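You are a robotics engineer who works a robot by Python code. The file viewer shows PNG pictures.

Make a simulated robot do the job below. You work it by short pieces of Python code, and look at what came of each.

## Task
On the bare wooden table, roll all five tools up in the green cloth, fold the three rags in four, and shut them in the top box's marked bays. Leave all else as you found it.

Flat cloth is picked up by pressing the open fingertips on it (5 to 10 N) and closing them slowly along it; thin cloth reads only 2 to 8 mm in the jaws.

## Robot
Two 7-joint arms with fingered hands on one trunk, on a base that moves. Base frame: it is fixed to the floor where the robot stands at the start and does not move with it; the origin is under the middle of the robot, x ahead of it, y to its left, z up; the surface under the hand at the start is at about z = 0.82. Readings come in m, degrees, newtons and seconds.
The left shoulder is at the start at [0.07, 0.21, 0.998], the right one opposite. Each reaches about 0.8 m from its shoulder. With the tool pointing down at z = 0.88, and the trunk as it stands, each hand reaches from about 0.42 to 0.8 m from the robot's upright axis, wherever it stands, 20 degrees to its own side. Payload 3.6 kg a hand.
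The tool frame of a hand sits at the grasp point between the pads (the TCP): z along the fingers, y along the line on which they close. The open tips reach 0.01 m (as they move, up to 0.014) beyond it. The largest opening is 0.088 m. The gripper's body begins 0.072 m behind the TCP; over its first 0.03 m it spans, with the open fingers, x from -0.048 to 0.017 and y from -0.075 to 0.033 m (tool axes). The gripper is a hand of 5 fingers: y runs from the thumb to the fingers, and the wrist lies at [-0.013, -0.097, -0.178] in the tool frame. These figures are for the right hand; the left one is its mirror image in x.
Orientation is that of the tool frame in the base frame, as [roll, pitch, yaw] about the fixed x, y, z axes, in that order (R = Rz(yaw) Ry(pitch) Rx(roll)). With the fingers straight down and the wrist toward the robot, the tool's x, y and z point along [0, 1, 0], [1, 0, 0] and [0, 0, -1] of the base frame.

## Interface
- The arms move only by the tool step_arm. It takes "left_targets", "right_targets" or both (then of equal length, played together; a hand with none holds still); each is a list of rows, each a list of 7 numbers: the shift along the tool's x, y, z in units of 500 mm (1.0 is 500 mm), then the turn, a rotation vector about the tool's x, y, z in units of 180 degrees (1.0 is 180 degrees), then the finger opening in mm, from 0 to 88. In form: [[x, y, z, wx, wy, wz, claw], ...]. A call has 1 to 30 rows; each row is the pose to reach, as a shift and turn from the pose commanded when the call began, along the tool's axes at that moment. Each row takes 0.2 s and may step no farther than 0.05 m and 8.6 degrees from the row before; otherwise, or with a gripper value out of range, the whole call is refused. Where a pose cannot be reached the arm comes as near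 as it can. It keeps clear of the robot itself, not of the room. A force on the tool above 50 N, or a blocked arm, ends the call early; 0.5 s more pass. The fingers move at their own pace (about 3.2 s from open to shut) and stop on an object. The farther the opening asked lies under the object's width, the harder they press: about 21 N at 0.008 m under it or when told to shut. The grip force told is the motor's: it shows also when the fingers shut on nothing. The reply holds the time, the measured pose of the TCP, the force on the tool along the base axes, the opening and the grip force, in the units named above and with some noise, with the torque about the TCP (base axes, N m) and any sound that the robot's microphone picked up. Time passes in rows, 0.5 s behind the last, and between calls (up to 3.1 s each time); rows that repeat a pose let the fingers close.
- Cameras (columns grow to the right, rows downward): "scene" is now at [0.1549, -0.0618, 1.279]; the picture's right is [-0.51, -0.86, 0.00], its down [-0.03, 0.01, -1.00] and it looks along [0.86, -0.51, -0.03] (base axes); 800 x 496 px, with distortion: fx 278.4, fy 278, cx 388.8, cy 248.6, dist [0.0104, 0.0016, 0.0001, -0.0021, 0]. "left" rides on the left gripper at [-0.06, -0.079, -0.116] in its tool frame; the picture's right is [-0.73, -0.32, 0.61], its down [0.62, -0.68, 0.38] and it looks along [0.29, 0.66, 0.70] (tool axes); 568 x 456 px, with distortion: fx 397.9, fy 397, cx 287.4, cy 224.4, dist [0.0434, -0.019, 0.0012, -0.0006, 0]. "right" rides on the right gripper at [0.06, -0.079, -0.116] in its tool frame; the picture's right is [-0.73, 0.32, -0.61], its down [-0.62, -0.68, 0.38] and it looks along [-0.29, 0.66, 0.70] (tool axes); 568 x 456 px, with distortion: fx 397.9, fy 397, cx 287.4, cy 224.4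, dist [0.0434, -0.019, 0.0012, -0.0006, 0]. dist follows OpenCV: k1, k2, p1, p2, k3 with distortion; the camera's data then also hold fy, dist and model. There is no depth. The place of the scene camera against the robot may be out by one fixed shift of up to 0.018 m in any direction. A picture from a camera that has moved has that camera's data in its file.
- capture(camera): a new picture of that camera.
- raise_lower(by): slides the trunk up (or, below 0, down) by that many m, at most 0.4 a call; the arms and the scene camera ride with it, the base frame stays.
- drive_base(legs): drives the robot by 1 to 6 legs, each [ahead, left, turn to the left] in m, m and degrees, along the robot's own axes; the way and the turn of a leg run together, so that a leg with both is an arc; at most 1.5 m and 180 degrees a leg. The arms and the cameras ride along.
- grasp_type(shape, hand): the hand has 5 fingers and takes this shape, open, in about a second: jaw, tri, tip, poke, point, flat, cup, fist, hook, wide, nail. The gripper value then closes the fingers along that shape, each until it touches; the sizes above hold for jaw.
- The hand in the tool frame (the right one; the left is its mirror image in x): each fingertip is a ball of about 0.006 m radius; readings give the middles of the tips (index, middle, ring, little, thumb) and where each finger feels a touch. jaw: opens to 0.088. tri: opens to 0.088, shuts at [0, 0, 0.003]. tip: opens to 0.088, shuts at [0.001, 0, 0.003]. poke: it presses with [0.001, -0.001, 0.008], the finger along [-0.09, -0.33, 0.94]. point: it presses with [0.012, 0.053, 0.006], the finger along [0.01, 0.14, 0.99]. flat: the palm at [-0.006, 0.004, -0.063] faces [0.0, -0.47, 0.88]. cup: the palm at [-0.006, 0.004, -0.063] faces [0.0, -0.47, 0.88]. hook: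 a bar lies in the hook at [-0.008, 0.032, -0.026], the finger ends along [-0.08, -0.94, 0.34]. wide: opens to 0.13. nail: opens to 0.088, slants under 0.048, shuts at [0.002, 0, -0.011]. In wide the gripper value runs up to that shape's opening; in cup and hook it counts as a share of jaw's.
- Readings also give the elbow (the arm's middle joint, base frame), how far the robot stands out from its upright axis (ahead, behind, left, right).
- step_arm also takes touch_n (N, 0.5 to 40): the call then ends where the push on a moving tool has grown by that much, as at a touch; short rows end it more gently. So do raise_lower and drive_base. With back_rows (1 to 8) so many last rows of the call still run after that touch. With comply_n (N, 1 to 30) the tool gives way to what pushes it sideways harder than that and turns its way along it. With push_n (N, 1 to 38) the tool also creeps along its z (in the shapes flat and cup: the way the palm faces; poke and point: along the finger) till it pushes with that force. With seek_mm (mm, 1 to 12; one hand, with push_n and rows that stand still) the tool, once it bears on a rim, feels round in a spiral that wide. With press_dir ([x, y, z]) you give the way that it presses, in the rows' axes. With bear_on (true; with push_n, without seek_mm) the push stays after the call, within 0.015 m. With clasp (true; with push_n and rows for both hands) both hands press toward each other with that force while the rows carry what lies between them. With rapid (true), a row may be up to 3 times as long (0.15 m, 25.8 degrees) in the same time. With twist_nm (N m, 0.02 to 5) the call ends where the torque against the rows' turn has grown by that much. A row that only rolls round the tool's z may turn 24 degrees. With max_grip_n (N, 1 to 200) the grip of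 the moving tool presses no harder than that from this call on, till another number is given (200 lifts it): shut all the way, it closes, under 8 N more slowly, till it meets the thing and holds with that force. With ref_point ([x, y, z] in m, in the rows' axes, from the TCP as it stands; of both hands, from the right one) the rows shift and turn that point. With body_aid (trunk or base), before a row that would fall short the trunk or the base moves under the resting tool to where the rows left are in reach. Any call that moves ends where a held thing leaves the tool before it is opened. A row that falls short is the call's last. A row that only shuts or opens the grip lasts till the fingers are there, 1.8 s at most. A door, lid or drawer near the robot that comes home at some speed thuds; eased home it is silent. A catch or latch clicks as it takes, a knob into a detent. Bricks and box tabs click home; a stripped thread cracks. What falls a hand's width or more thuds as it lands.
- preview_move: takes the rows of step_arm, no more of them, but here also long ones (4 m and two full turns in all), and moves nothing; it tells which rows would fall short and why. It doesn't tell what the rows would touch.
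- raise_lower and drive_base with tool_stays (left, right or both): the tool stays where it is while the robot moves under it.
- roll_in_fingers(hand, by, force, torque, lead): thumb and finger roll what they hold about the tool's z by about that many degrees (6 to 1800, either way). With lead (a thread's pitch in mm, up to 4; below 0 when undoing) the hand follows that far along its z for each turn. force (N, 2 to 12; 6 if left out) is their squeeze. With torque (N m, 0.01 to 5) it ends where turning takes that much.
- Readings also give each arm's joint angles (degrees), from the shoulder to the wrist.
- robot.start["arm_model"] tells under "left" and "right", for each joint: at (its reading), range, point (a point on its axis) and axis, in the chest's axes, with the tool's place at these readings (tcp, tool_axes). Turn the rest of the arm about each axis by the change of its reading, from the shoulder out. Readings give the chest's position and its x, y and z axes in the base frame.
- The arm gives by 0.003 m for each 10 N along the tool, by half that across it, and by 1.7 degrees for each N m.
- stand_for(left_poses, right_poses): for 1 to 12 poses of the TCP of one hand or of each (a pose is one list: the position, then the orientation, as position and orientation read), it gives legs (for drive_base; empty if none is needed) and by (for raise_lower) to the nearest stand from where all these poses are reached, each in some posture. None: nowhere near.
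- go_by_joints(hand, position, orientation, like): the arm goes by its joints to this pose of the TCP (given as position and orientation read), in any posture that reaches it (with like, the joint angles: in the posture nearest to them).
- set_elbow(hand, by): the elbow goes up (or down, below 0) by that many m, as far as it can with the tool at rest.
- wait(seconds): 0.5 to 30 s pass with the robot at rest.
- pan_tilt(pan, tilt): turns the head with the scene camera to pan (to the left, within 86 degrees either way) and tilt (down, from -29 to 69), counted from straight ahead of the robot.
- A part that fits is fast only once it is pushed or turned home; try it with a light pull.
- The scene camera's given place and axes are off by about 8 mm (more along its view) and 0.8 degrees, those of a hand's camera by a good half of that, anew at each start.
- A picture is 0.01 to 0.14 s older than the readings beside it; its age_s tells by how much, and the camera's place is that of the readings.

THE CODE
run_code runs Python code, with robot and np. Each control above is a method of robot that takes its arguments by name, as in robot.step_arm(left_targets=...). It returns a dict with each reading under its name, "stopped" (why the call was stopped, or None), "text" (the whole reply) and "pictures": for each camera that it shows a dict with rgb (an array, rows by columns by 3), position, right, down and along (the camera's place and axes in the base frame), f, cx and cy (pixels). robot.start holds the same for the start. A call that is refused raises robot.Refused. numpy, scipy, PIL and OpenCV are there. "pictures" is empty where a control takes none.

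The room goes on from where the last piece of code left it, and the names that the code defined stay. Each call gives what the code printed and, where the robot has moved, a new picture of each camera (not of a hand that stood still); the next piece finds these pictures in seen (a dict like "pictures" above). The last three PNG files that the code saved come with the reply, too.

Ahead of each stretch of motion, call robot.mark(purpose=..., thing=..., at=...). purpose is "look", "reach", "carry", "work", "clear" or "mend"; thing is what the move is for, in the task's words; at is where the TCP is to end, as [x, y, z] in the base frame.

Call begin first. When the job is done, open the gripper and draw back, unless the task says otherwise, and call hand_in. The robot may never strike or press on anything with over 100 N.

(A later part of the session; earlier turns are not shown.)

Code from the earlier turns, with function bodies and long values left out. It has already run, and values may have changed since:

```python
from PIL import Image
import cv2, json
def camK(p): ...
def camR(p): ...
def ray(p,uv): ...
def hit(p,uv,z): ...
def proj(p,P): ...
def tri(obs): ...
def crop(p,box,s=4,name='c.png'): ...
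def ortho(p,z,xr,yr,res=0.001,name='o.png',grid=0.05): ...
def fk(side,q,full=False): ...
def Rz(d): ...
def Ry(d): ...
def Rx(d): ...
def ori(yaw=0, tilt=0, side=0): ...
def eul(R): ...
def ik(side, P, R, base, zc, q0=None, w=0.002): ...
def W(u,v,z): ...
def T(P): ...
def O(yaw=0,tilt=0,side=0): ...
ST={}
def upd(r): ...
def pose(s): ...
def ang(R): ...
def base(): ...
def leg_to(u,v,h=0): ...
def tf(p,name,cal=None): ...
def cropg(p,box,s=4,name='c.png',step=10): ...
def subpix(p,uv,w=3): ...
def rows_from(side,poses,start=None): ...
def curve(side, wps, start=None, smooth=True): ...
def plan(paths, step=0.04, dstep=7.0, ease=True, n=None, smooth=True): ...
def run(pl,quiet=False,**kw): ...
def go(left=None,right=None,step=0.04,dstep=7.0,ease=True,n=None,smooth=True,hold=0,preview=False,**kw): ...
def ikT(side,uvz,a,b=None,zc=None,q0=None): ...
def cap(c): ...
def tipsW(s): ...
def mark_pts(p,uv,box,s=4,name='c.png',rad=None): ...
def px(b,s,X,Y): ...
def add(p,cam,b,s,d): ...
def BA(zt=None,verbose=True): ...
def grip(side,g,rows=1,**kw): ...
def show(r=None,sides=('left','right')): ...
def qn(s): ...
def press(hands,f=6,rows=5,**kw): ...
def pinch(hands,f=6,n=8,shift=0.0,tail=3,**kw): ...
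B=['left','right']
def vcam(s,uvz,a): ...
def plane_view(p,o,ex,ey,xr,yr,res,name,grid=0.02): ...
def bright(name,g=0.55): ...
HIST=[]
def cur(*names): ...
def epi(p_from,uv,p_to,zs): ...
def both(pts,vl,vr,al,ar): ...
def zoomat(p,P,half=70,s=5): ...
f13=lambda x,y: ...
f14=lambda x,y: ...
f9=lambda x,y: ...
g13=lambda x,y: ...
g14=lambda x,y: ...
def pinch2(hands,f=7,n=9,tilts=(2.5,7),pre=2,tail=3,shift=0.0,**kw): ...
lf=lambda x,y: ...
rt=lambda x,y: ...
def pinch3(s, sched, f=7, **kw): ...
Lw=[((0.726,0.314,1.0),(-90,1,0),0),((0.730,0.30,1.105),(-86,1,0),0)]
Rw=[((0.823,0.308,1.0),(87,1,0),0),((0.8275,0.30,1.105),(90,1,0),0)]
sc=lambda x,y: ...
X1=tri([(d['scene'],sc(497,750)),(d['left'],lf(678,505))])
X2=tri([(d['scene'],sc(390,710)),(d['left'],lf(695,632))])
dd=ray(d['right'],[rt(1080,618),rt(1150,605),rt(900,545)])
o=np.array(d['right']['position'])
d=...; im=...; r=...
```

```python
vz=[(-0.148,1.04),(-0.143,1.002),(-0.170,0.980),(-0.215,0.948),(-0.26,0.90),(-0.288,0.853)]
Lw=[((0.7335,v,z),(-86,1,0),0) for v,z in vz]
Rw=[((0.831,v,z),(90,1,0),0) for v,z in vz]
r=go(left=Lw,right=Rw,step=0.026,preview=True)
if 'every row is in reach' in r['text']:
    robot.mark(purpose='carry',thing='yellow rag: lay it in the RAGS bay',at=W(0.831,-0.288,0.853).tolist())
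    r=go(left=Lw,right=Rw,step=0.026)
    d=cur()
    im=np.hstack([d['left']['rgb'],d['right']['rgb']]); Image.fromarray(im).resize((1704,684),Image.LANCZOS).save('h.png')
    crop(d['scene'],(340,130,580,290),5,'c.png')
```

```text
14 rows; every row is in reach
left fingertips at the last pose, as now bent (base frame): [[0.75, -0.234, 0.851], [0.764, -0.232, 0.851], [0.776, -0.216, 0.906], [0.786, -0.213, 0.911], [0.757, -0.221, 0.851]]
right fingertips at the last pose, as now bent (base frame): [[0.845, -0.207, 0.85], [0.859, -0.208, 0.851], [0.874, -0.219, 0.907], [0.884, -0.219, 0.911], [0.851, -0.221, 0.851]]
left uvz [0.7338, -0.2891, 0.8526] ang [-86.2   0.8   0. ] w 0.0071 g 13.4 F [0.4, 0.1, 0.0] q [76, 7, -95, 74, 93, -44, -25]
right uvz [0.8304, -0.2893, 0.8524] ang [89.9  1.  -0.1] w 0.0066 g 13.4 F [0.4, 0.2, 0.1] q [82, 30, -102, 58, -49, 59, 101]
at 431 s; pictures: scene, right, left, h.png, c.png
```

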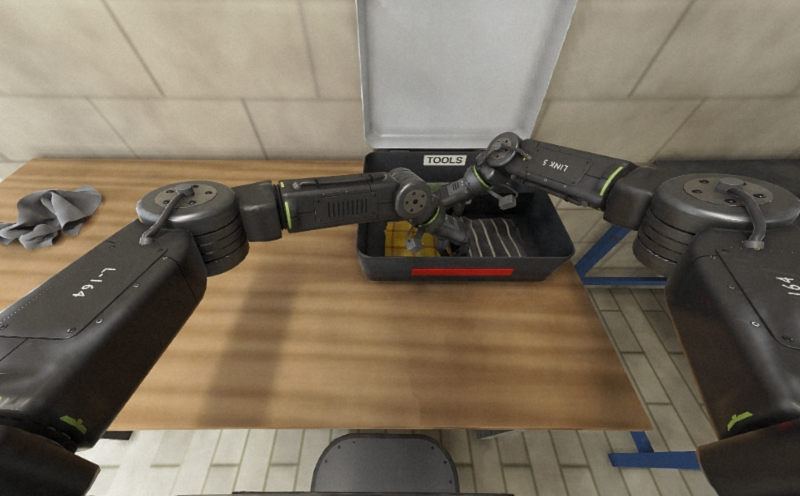

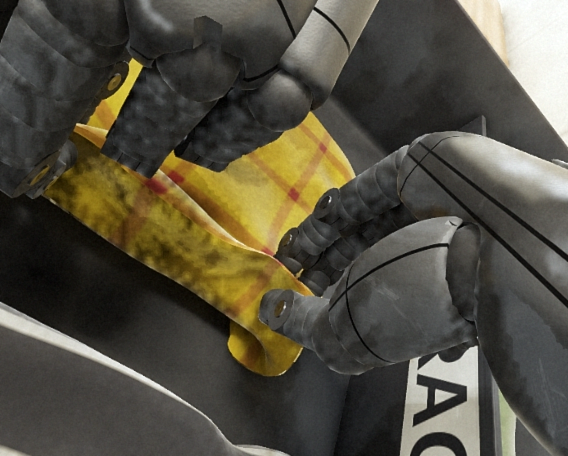

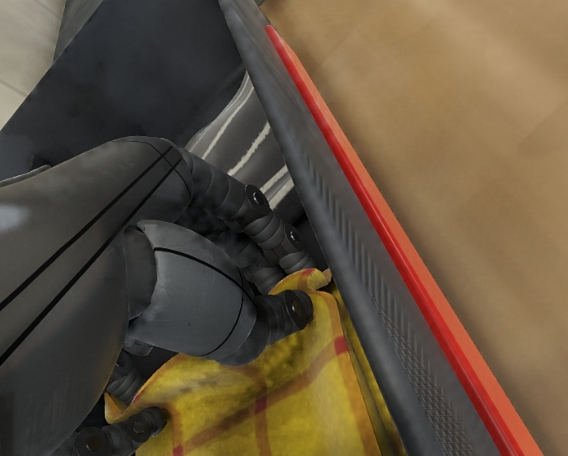

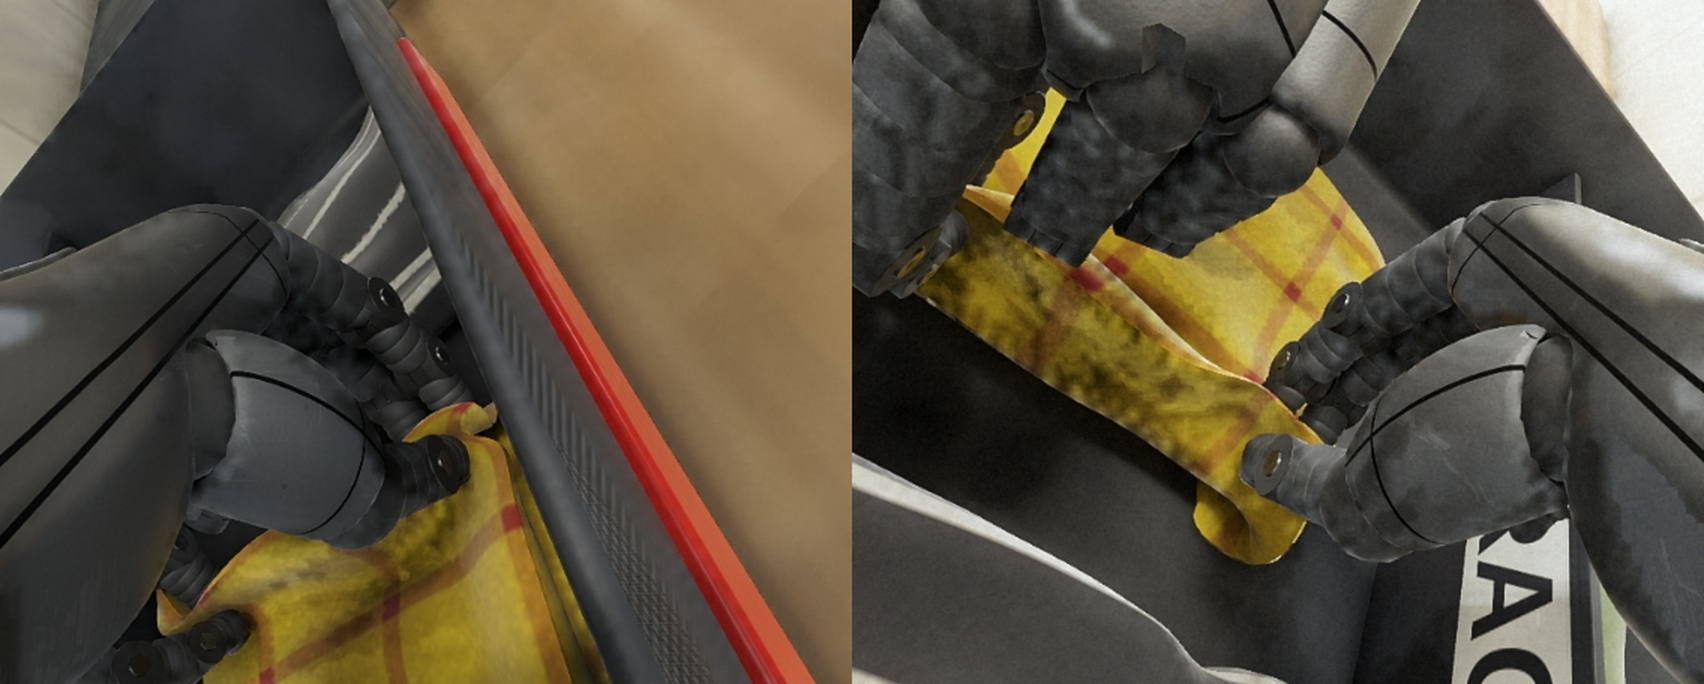

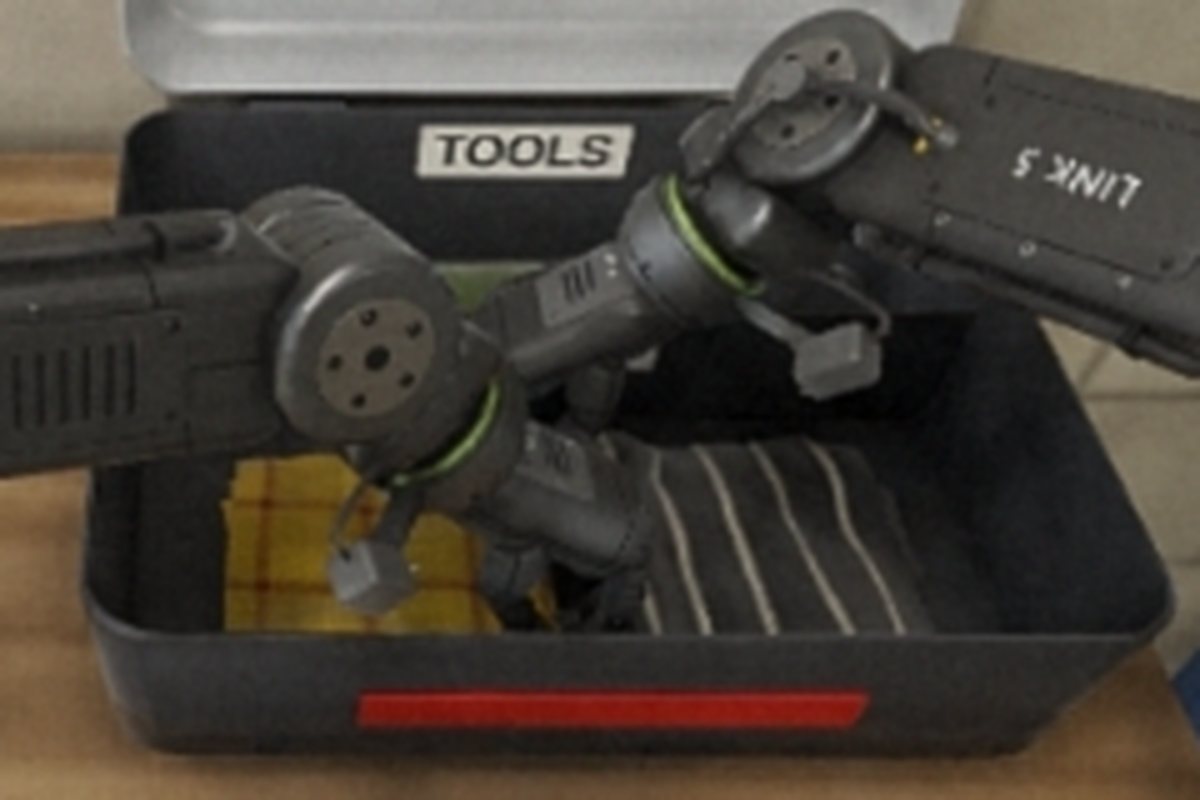

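```python
robot.mark(purpose='clear',thing='yellow rag',at=W(0.79,-0.32,1.01).tolist())
r=go(left=[((0.7338,-0.297,0.855),None,36)],right=[((0.8304,-0.298,0.855),None,36)],n=6,ease=False)
r=go(left=[((0.735,-0.303,0.90),(-85,1,0),38),((0.735,-0.25,0.975),(-74,2,0),38),((0.74,0.0,1.01),(-60,4,0),34)],
     right=[((0.830,-0.305,0.90),(88,1,0),38),((0.822,-0.315,0.975),(80,2,0),38),((0.79,-0.33,1.01),(64,4,0),34)],step=0.042)
d=cur()
im=np.hstack([d['left']['rgb'],d['right']['rgb']]); Image.fromarray(im).resize((1704,684),Image.LANCZOS).save('h.png')
crop(d['scene'],(340,130,580,290),5,'c.png')
```

```text
left uvz [0.734, -0.2965, 0.8547] ang [-86.2   0.8  -0.1] w 0.0355 g 0.2 F [0.3, 0.6, 0.4] q [76, 6, -94, 73, 93, -45, -25]
right uvz [0.831, -0.2978, 0.8555] ang [89.9  1.1 -0.1] w 0.0354 g 0.1 F [0.0, 0.5, -0.4] q [82, 31, -102, 58, -48, 60, 100]
left uvz [0.7386, 0.0, 1.0098] ang [-59.8   4.    0.1] w 0.0343 g 0.0 F [-0.2, 0.3, -0.6] q [92, 60, -89, 111, 98, -51, -11]
right uvz [0.7899, -0.33, 1.0094] ang [64.   4.   0.4] w 0.0348 g 0.1 F [0.5, 0.5, -0.3] q [106, 53, -110, 94, -57, 47, 144]
at 436 s; pictures: scene, right, left, h.png, c.png
```

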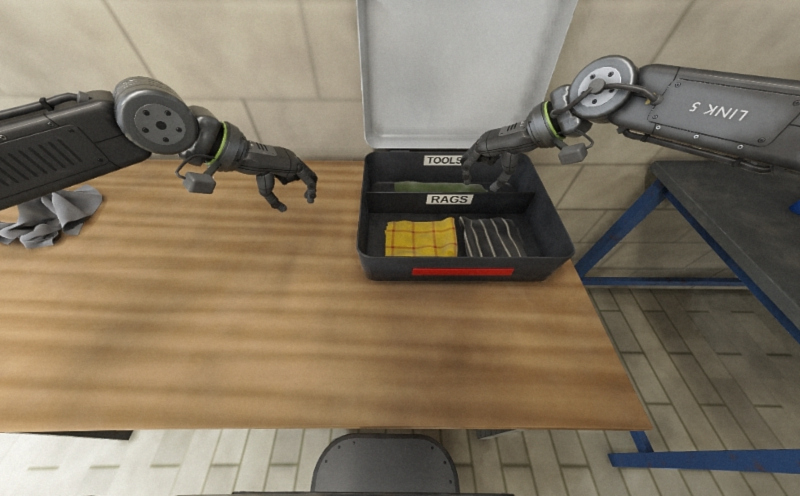

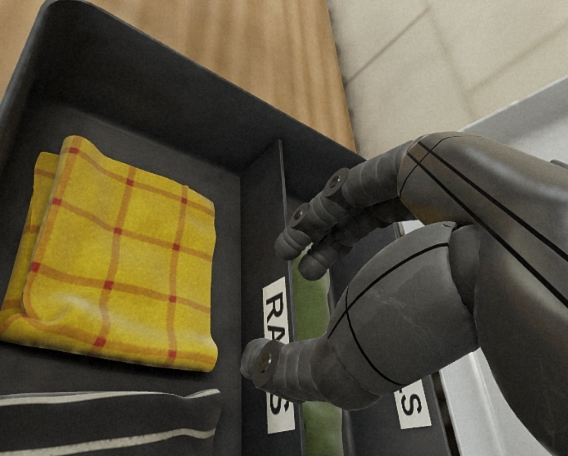

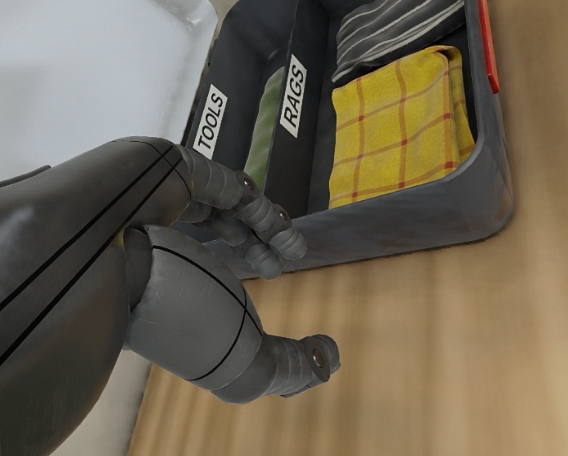

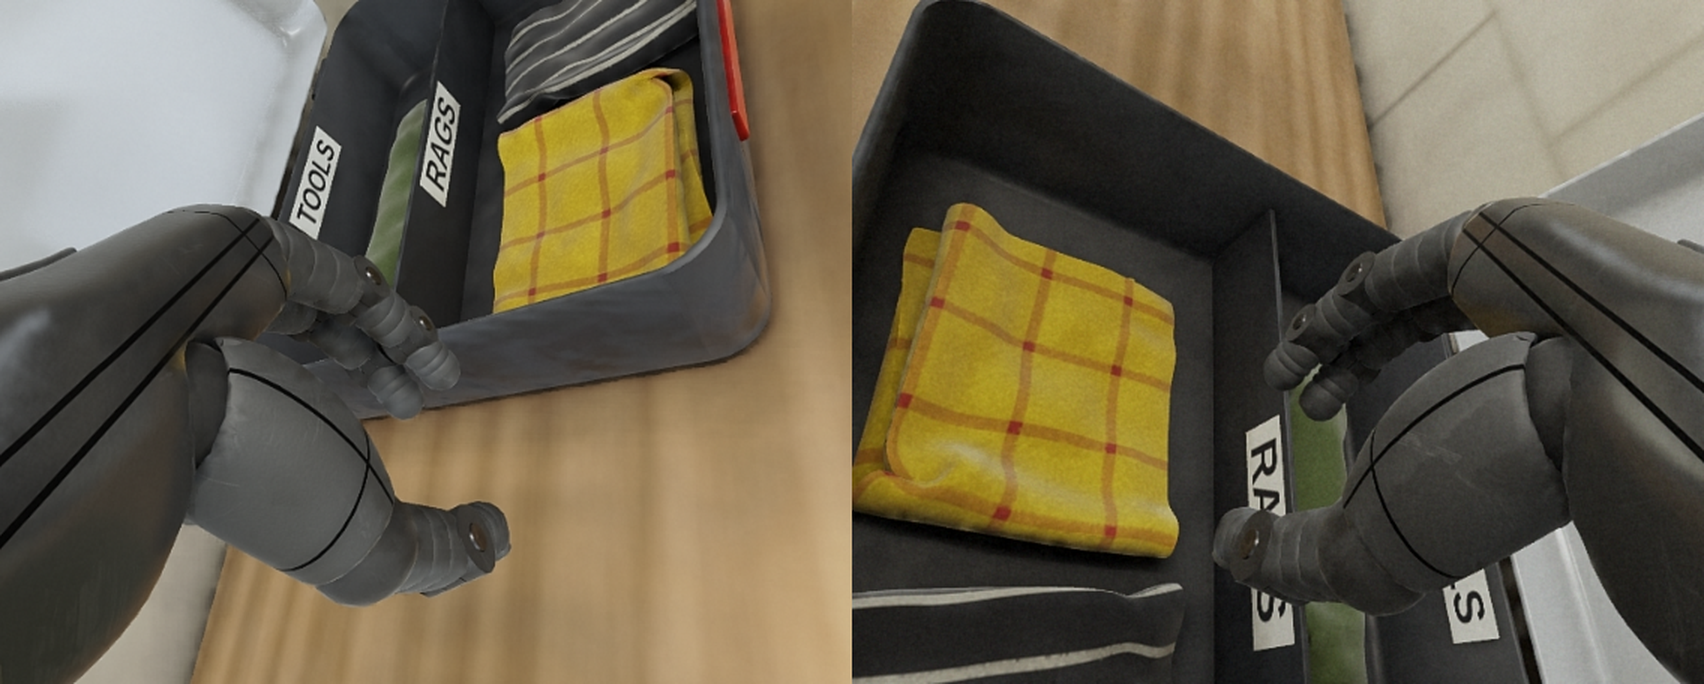

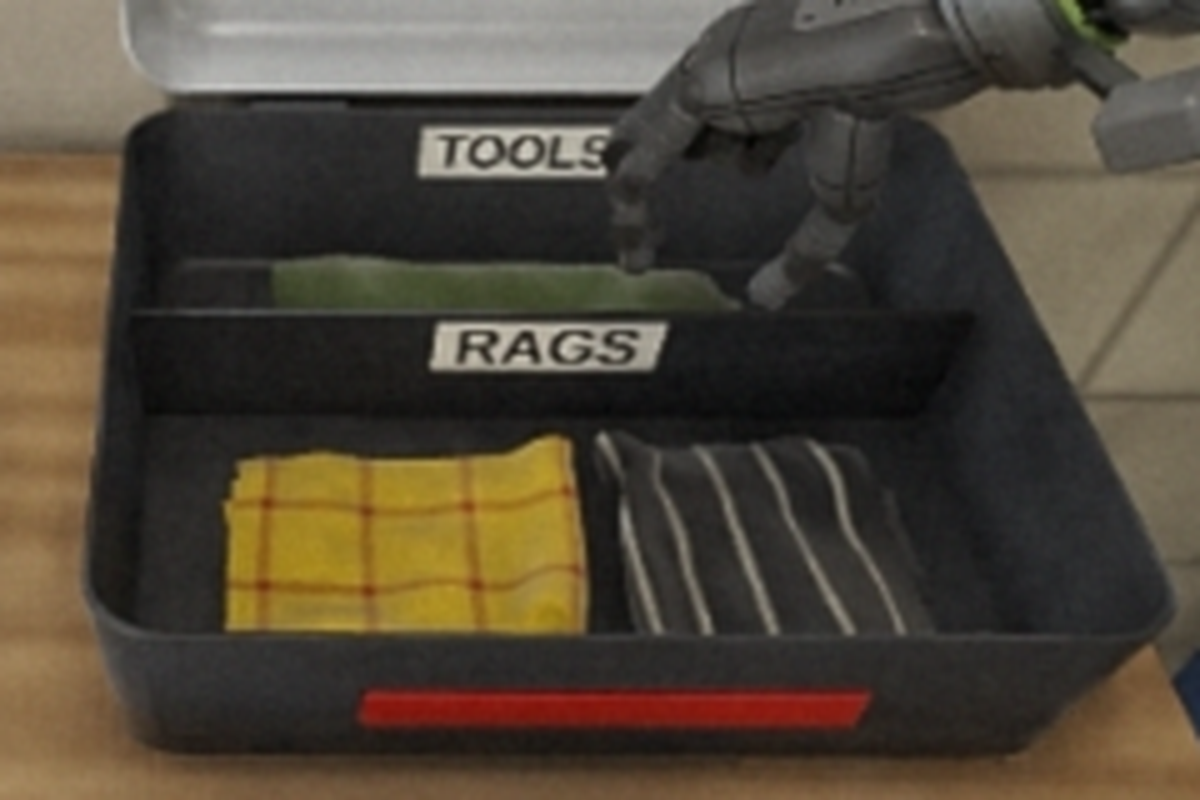

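```python
Gc=(0.88,0.68,0.84); c2=[]
for i,h in enumerate(HIST):
    for k,p in h.items():
        c=(np.array(Gc)-np.array(p['position']))@camR(p)
        if c[2]<0.05: continue
        uv=proj(p,np.array(Gc))[0]; H,Wd=p['rgb'].shape[:2]
        if 30<uv[0]<Wd-30 and 25<uv[1]<H-30: c2.append((i,k,np.round(uv).astype(int).tolist(),np.round(p['position'],2).tolist(),round(float(c[2]),2)))
for c in c2: print(c)
```

```text
(0, 'scene', [183, 210], [0.37, 0.16, 1.34], 0.71)
(1, 'scene', [183, 210], [0.37, 0.16, 1.34], 0.71)
(2, 'scene', [183, 210], [0.37, 0.16, 1.34], 0.71)
(4, 'scene', [183, 210], [0.37, 0.16, 1.34], 0.71)
(5, 'scene', [183, 210], [0.37, 0.16, 1.34], 0.71)
(5, 'right', [261, 228], [0.61, -0.03, 1.22], 0.85)
(6, 'scene', [183, 210], [0.37, 0.16, 1.34], 0.71)
(6, 'right', [336, 126], [0.59, -0.03, 1.06], 0.77)
(7, 'scene', [183, 210], [0.38, 0.16, 1.34], 0.71)
(8, 'scene', [183, 210], [0.38, 0.16, 1.34], 0.7)
(9, 'scene', [183, 210], [0.38, 0.16, 1.34], 0.7)
(10, 'scene', [184, 210], [0.37, 0.16, 1.34], 0.71)
(10, 'right', [472, 32], [0.75, 0.1, 0.95], 0.5)
(11, 'scene', [184, 210], [0.37, 0.16, 1.34], 0.71)
(11, 'right', [471, 32], [0.75, 0.1, 0.94], 0.5)
(12, 'scene', [183, 210], [0.38, 0.16, 1.34], 0.71)
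(12, 'right', [426, 69], [0.75, 0.1, 1.01], 0.55)
(13, 'scene', [183, 210], [0.38, 0.16, 1.34], 0.71)
(13, 'right', [326, 111], [0.76, 0.07, 1.18], 0.68)
(14, 'right', [368, 30], [0.76, -0.32, 1.18], 0.94)
(17, 'scene', [235, 214], [0.39, 0.3, 1.34], 0.7)
(18, 'scene', [234, 214], [0.39, 0.3, 1.34], 0.7)
(19, 'scene', [234, 214], [0.39, 0.3, 1.34], 0.7)
(20, 'scene', [235, 213], [0.38, 0.3, 1.34], 0.7)
(21, 'scene', [234, 213], [0.38, 0.3, 1.34], 0.7)
(22, 'scene', [234, 214], [0.39, 0.3, 1.34], 0.7)
(23, 'scene', [234, 214], [0.39, 0.3, 1.34], 0.7)
(24, 'scene', [234, 214], [0.39, 0.3, 1.34], 0.7)
(25, 'scene', [234, 213], [0.39, 0.3, 1.34], 0.7)
(25, 'right', [205, 57], [0.78, 0.17, 1.19], 0.57)
(26, 'scene', [234, 214], [0.39, 0.3, 1.34], 0.7)
(26, 'left', [249, 392], [0.7, 0.42, 1.0], 0.12)
(27, 'scene', [234, 214], [0.39, 0.3, 1.34], 0.7)
(28, 'scene', [234, 214], [0.39, 0.3, 1.34], 0.7)
(29, 'scene', [234, 214], [0.39, 0.3, 1.34], 0.7)
(29, 'right', [177, 72], [0.75, 0.13, 1.24], 0.63)
(30, 'scene', [234, 214], [0.39, 0.3, 1.34], 0.7)
(30, 'right', [375, 84], [0.59, 0.11, 1.05], 0.62)
(31, 'scene', [234, 214], [0.39, 0.3, 1.34], 0.7)
(32, 'scene', [234, 214], [0.39, 0.3, 1.34], 0.7)
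(33, 'scene', [234, 214], [0.38, 0.3, 1.34], 0.7)
(34, 'scene', [234, 214], [0.39, 0.3, 1.34], 0.7)
(34, 'right', [368, 60], [0.75, 0.23, 1.02], 0.46)
(35, 'scene', [234, 214], [0.39, 0.3, 1.34], 0.7)
(35, 'right', [283, 165], [0.76, 0.22, 1.22], 0.61)
(36, 'scene', [47, 212], [0.38, -0.16, 1.34], 0.7)
(36, 'right', [348, 53], [0.76, -0.24, 1.22], 0.91)
(37, 'scene', [47, 212], [0.38, -0.16, 1.34], 0.7)
(38, 'scene', [48, 212], [0.38, -0.16, 1.34], 0.7)
at 436 s; pictures: none, as the robot has not moved
```

```python
tiles=[]; OFF={}
for i,k,half in [(29,'scene',50),(36,'scene',50),(12,'right',75),(13,'right',75),(25,'right',75),(29,'right',75)]:
    im,o=zoomat(HIST[i][k],Gc,half,600//(2*half)); 
    im=np.clip(im.astype(float)*1.25,0,255).astype('u1')
    cv2.putText(im,'%d %s'%(i,k),(5,20),0,0.7,(255,255,255),2); tiles.append(im); print(i,k,o); OFF[(i,k)]=o
Image.fromarray(np.vstack([np.hstack(tiles[:3]),np.hstack(tiles[3:])])).save('tg.png')
```

```text
29 scene (184, 164, 6)
36 scene (-3, 162, 6)
12 right (350, -7, 4)
13 right (250, 35, 4)
25 right (130, -18, 4)
29 right (101, -4, 4)
at 436 s; pictures: tg.png
```

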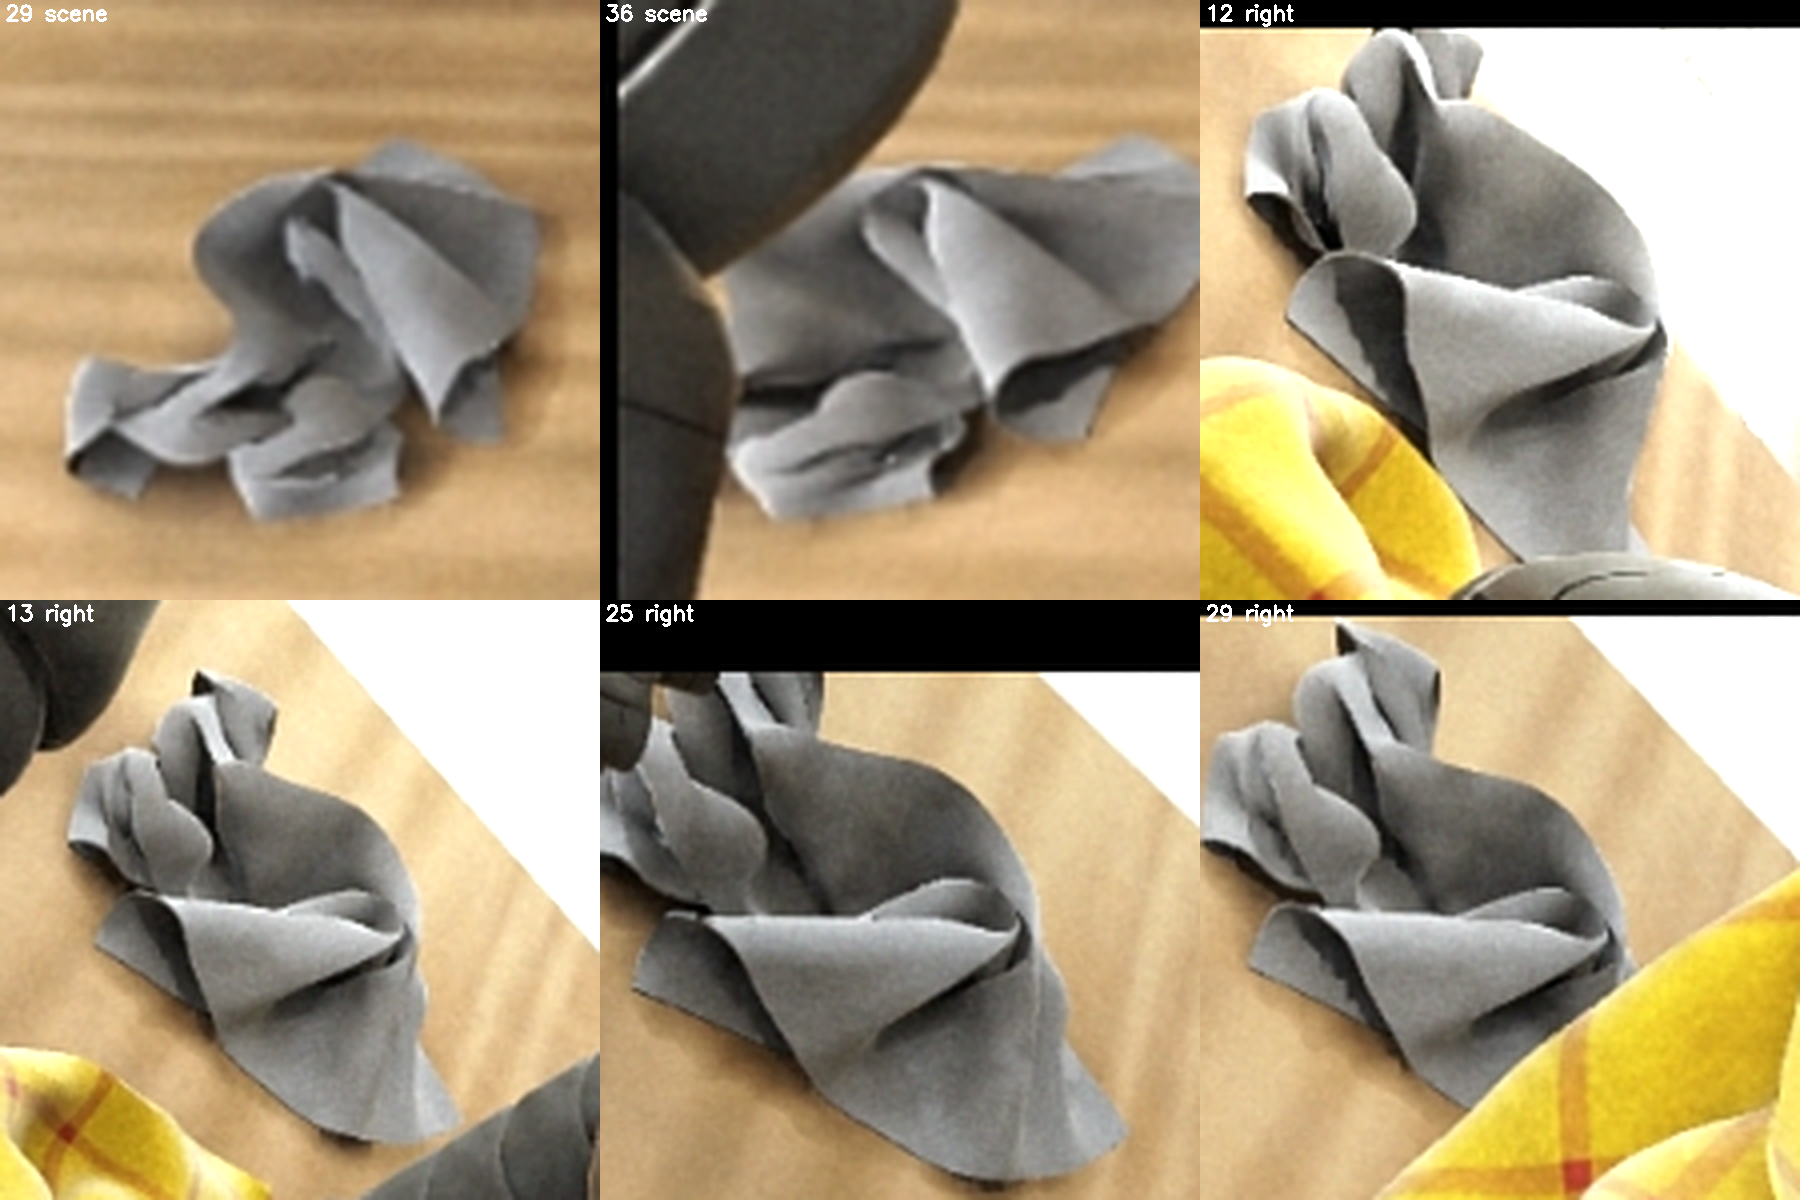

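```python
lg=leg_to(0.24,0.55); print(lg)
robot.mark(purpose='reach',thing='grey rag',at=W(0.79,0.37,1.01).tolist())
r=upd(robot.drive_base(legs=[lg])); show(r); print(base())
d=cur(); GI=len(HIST)-1
im=np.hstack([d['left']['rgb'],d['right']['rgb']]); Image.fromarray(im).resize((1704,684),Image.LANCZOS).save('h.png')
im,o=zoomat(d['right'],Gc,110,5); Image.fromarray(np.clip(im*1.2,0,255).astype('u1')).save('c1.png'); print(o)
im,o=zoomat(d['scene'],Gc,60,8); Image.fromarray(np.clip(im*1.2,0,255).astype('u1')).save('c2.png'); print(o)
```

```text
[0.0006818009983952359, 0.7004260747096531, 0.20000000000000018]
left uvz [0.7402, 0.7128, 1.0095] ang [-59.5   4.2   0.1] w 0.0343 g 0.0 F [0.0, 0.4, -0.9] q [92, 60, -89, 111, 98, -51, -11]
right uvz [0.7938, 0.3831, 1.0098] ang [64.3  3.9  0.3] w 0.0348 g 0.0 F [0.2, 0.6, -0.6] q [106, 53, -110, 94, -57, 47, 144]
[0.24  0.559 0.   ]
(128, 3, 5)
(279, 152, 8)
at 440 s; pictures: scene, right, left, h.png, c1.png, c2.png
```

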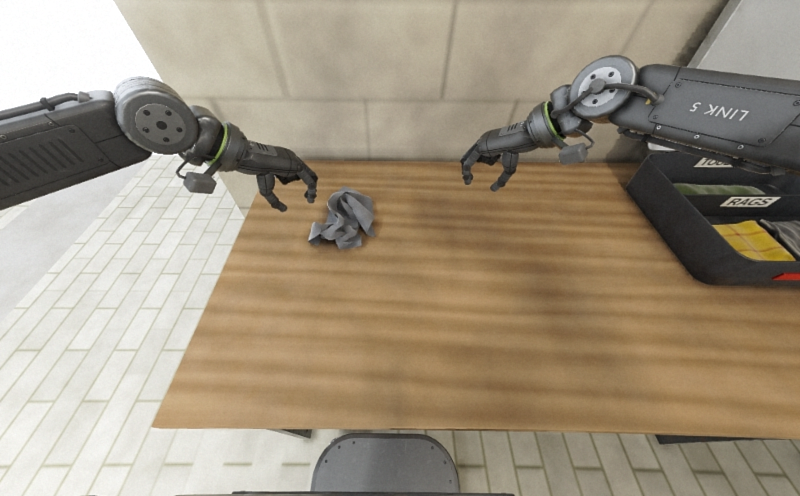

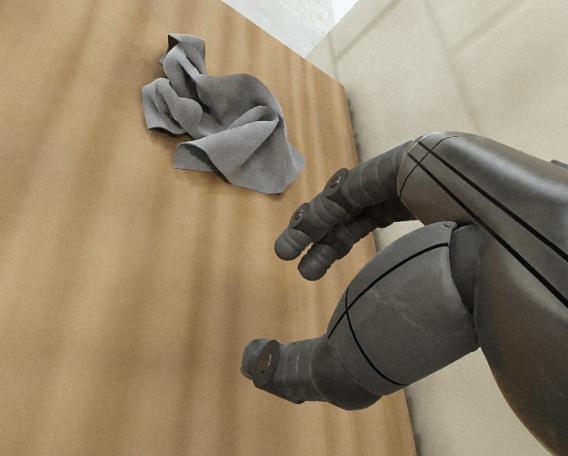

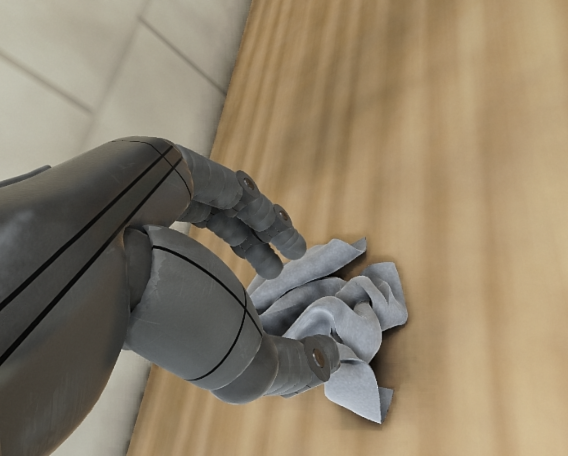

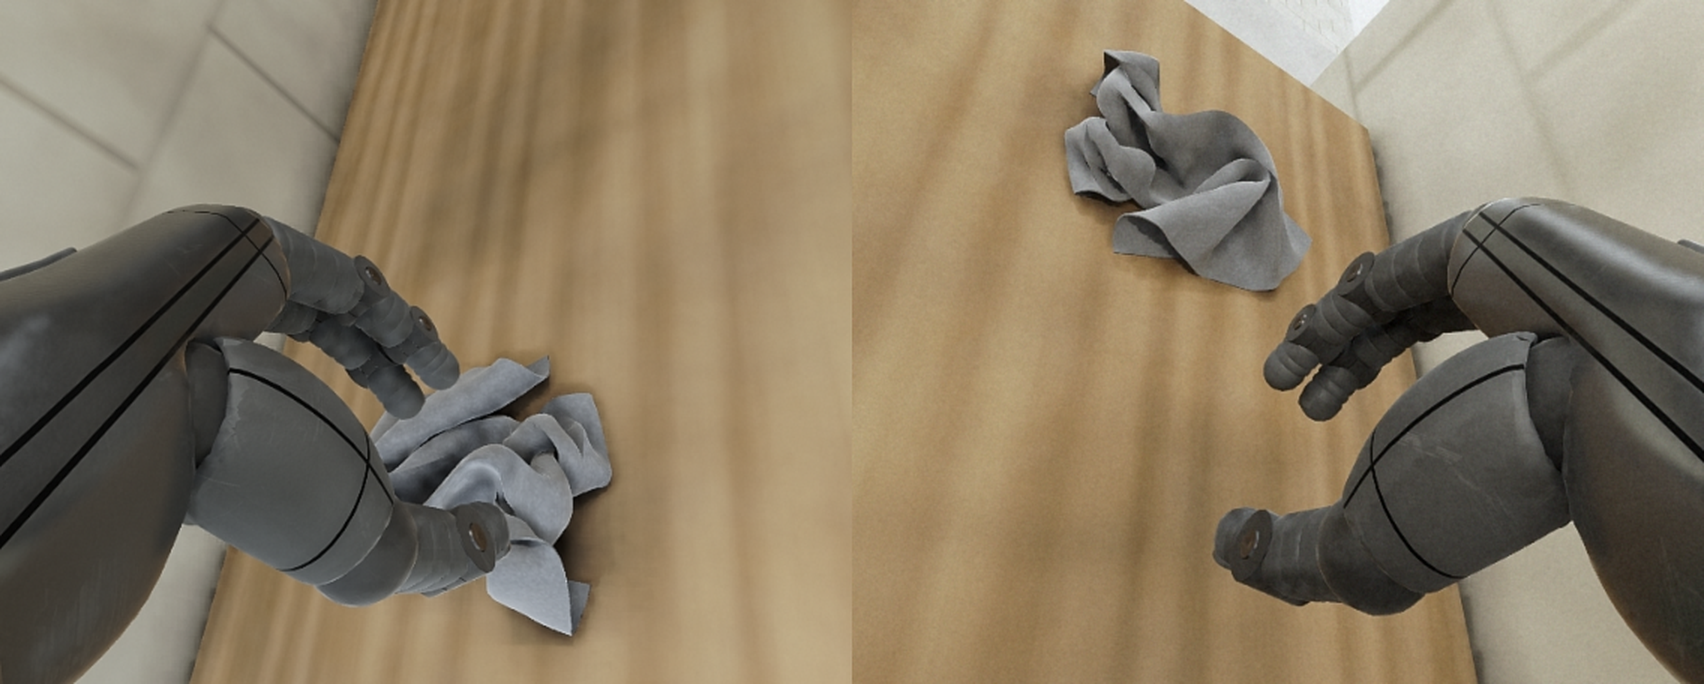

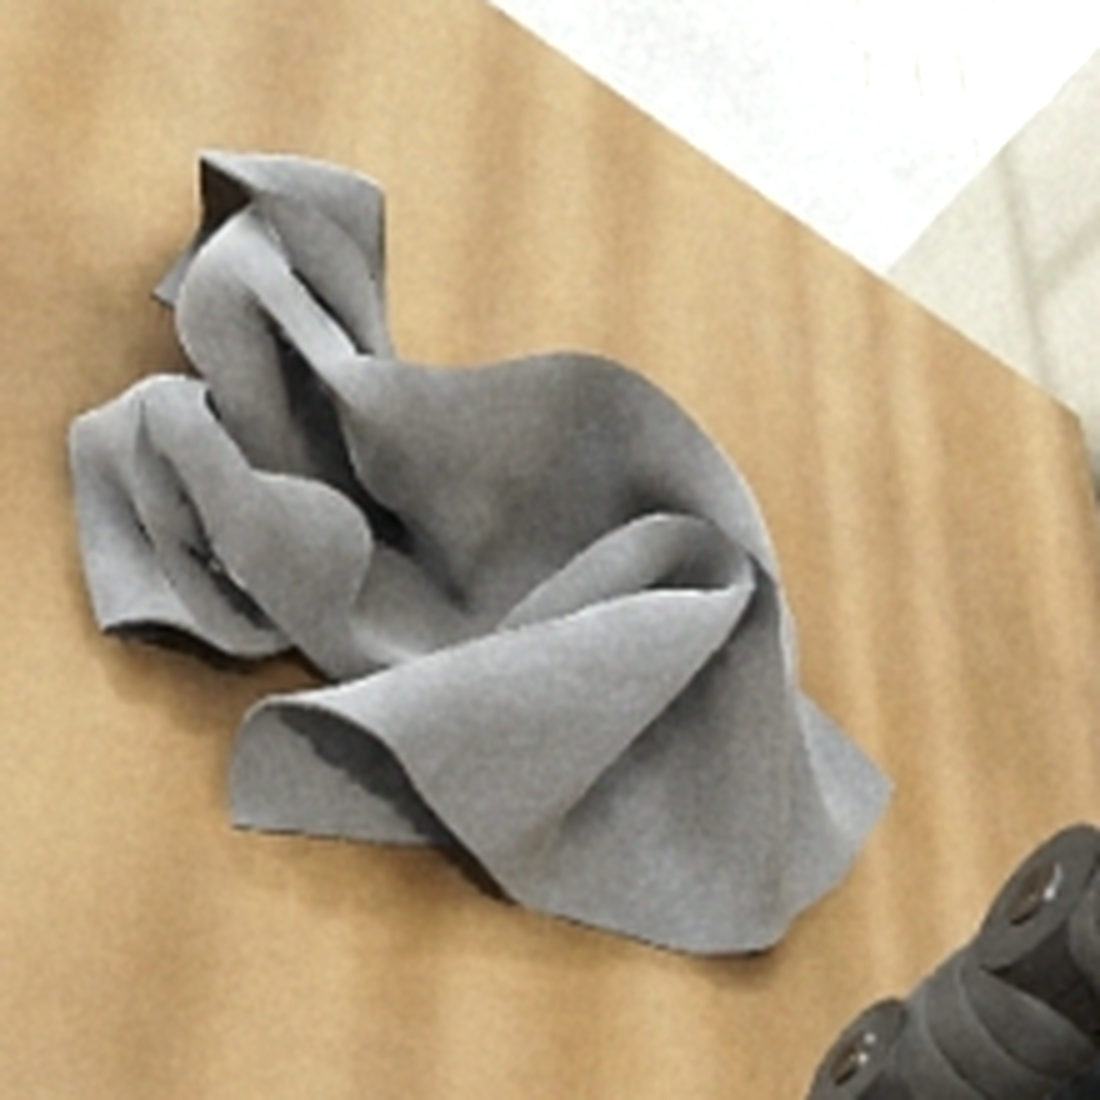

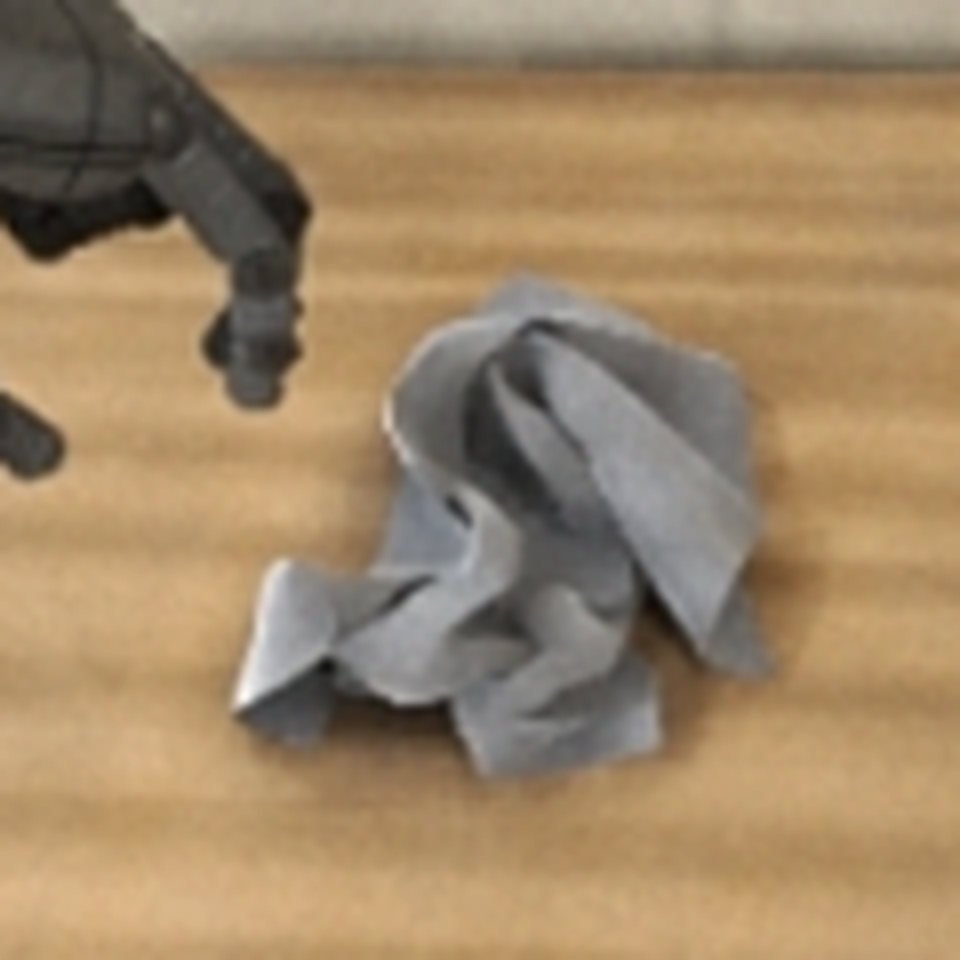

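```python
S,L,R_=d['scene'],d['left'],d['right']
rr=lambda x,y:(128+x/5-.5,3+y/5-.5); ss=lambda x,y:(279+x/8-.5,152+y/8-.5)
print('P',tri([(S,ss(775,672)),(L,lf(548,355)),(R_,rr(232,826))]))
print('P fold',tri([(S,ss(703,660)),(L,lf(548,377)),(R_,rr(245,720))]))
print('R',tri([(S,ss(313,747)),(L,lf(590,583)),(R_,rr(153,293))]))
print('R peak',tri([(S,ss(237,712)),(L,lf(572,636)),(R_,rr(200,155))]))
print('Q',tri([(S,ss(525,272)),(R_,rr(892,785))]))
print('near flap r',tri([(S,ss(660,748)),(L,lf(593,394)),(R_,rr(105,630))]))
print('near flap l',tri([(S,ss(482,775)),(L,lf(611,484)),(R_,rr(70,430))]))
print('cone apex',tri([(S,ss(535,335)),(R_,rr(750,590))]))
im=Image.fromarray(L['rgb']).crop((230,220,430,440)).resize((1000,1100),Image.LANCZOS); im.save('c1.png')
a=ortho(R_,0.822,(0.76,1.02),(0.55,0.81),0.0003,None); b=ortho(S,0.822,(0.76,1.02),(0.55,0.81),0.0003,None)
ortho(R_,0.822,(0.76,1.02),(0.55,0.81),0.0003,'o1.png',grid=0.02); ortho(L,0.822,(0.76,1.02),(0.55,0.81),0.0003,'o2.png',grid=0.02)
```

```text
P (array([0.822, 0.587, 0.82 ]), [[0.9, 0.1], [3.4, 1.2], [3.7, -1.3]])
P fold (array([0.818, 0.607, 0.829]), [[1.4, 0.5], [1.6, 1.9], [2.8, -2.0]])
R (array([0.79 , 0.721, 0.823]), [[1.4, 0.0], [4.3, 3.3], [2.8, -1.0]])
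R peak (array([0.789, 0.743, 0.842]), [[-0.5, -0.5], [4.6, -0.9], [1.8, 0.9]])
Q (array([1.003, 0.683, 0.822]), [[0.1, 0.6], [1.2, -0.4]])
near flap r (array([0.79 , 0.62 , 0.823]), [[1.1, 0.0], [2.9, 1.7], [2.7, -1.2]])
near flap l (array([0.78 , 0.671, 0.821]), [[1.1, 0.5], [4.1, 1.7], [4.3, -1.1]])
cone apex (array([0.916, 0.665, 0.87 ]), [[0.1, 0.7], [1.4, -0.4]])
at 440 s; pictures: c1.png, o1.png, o2.png
```

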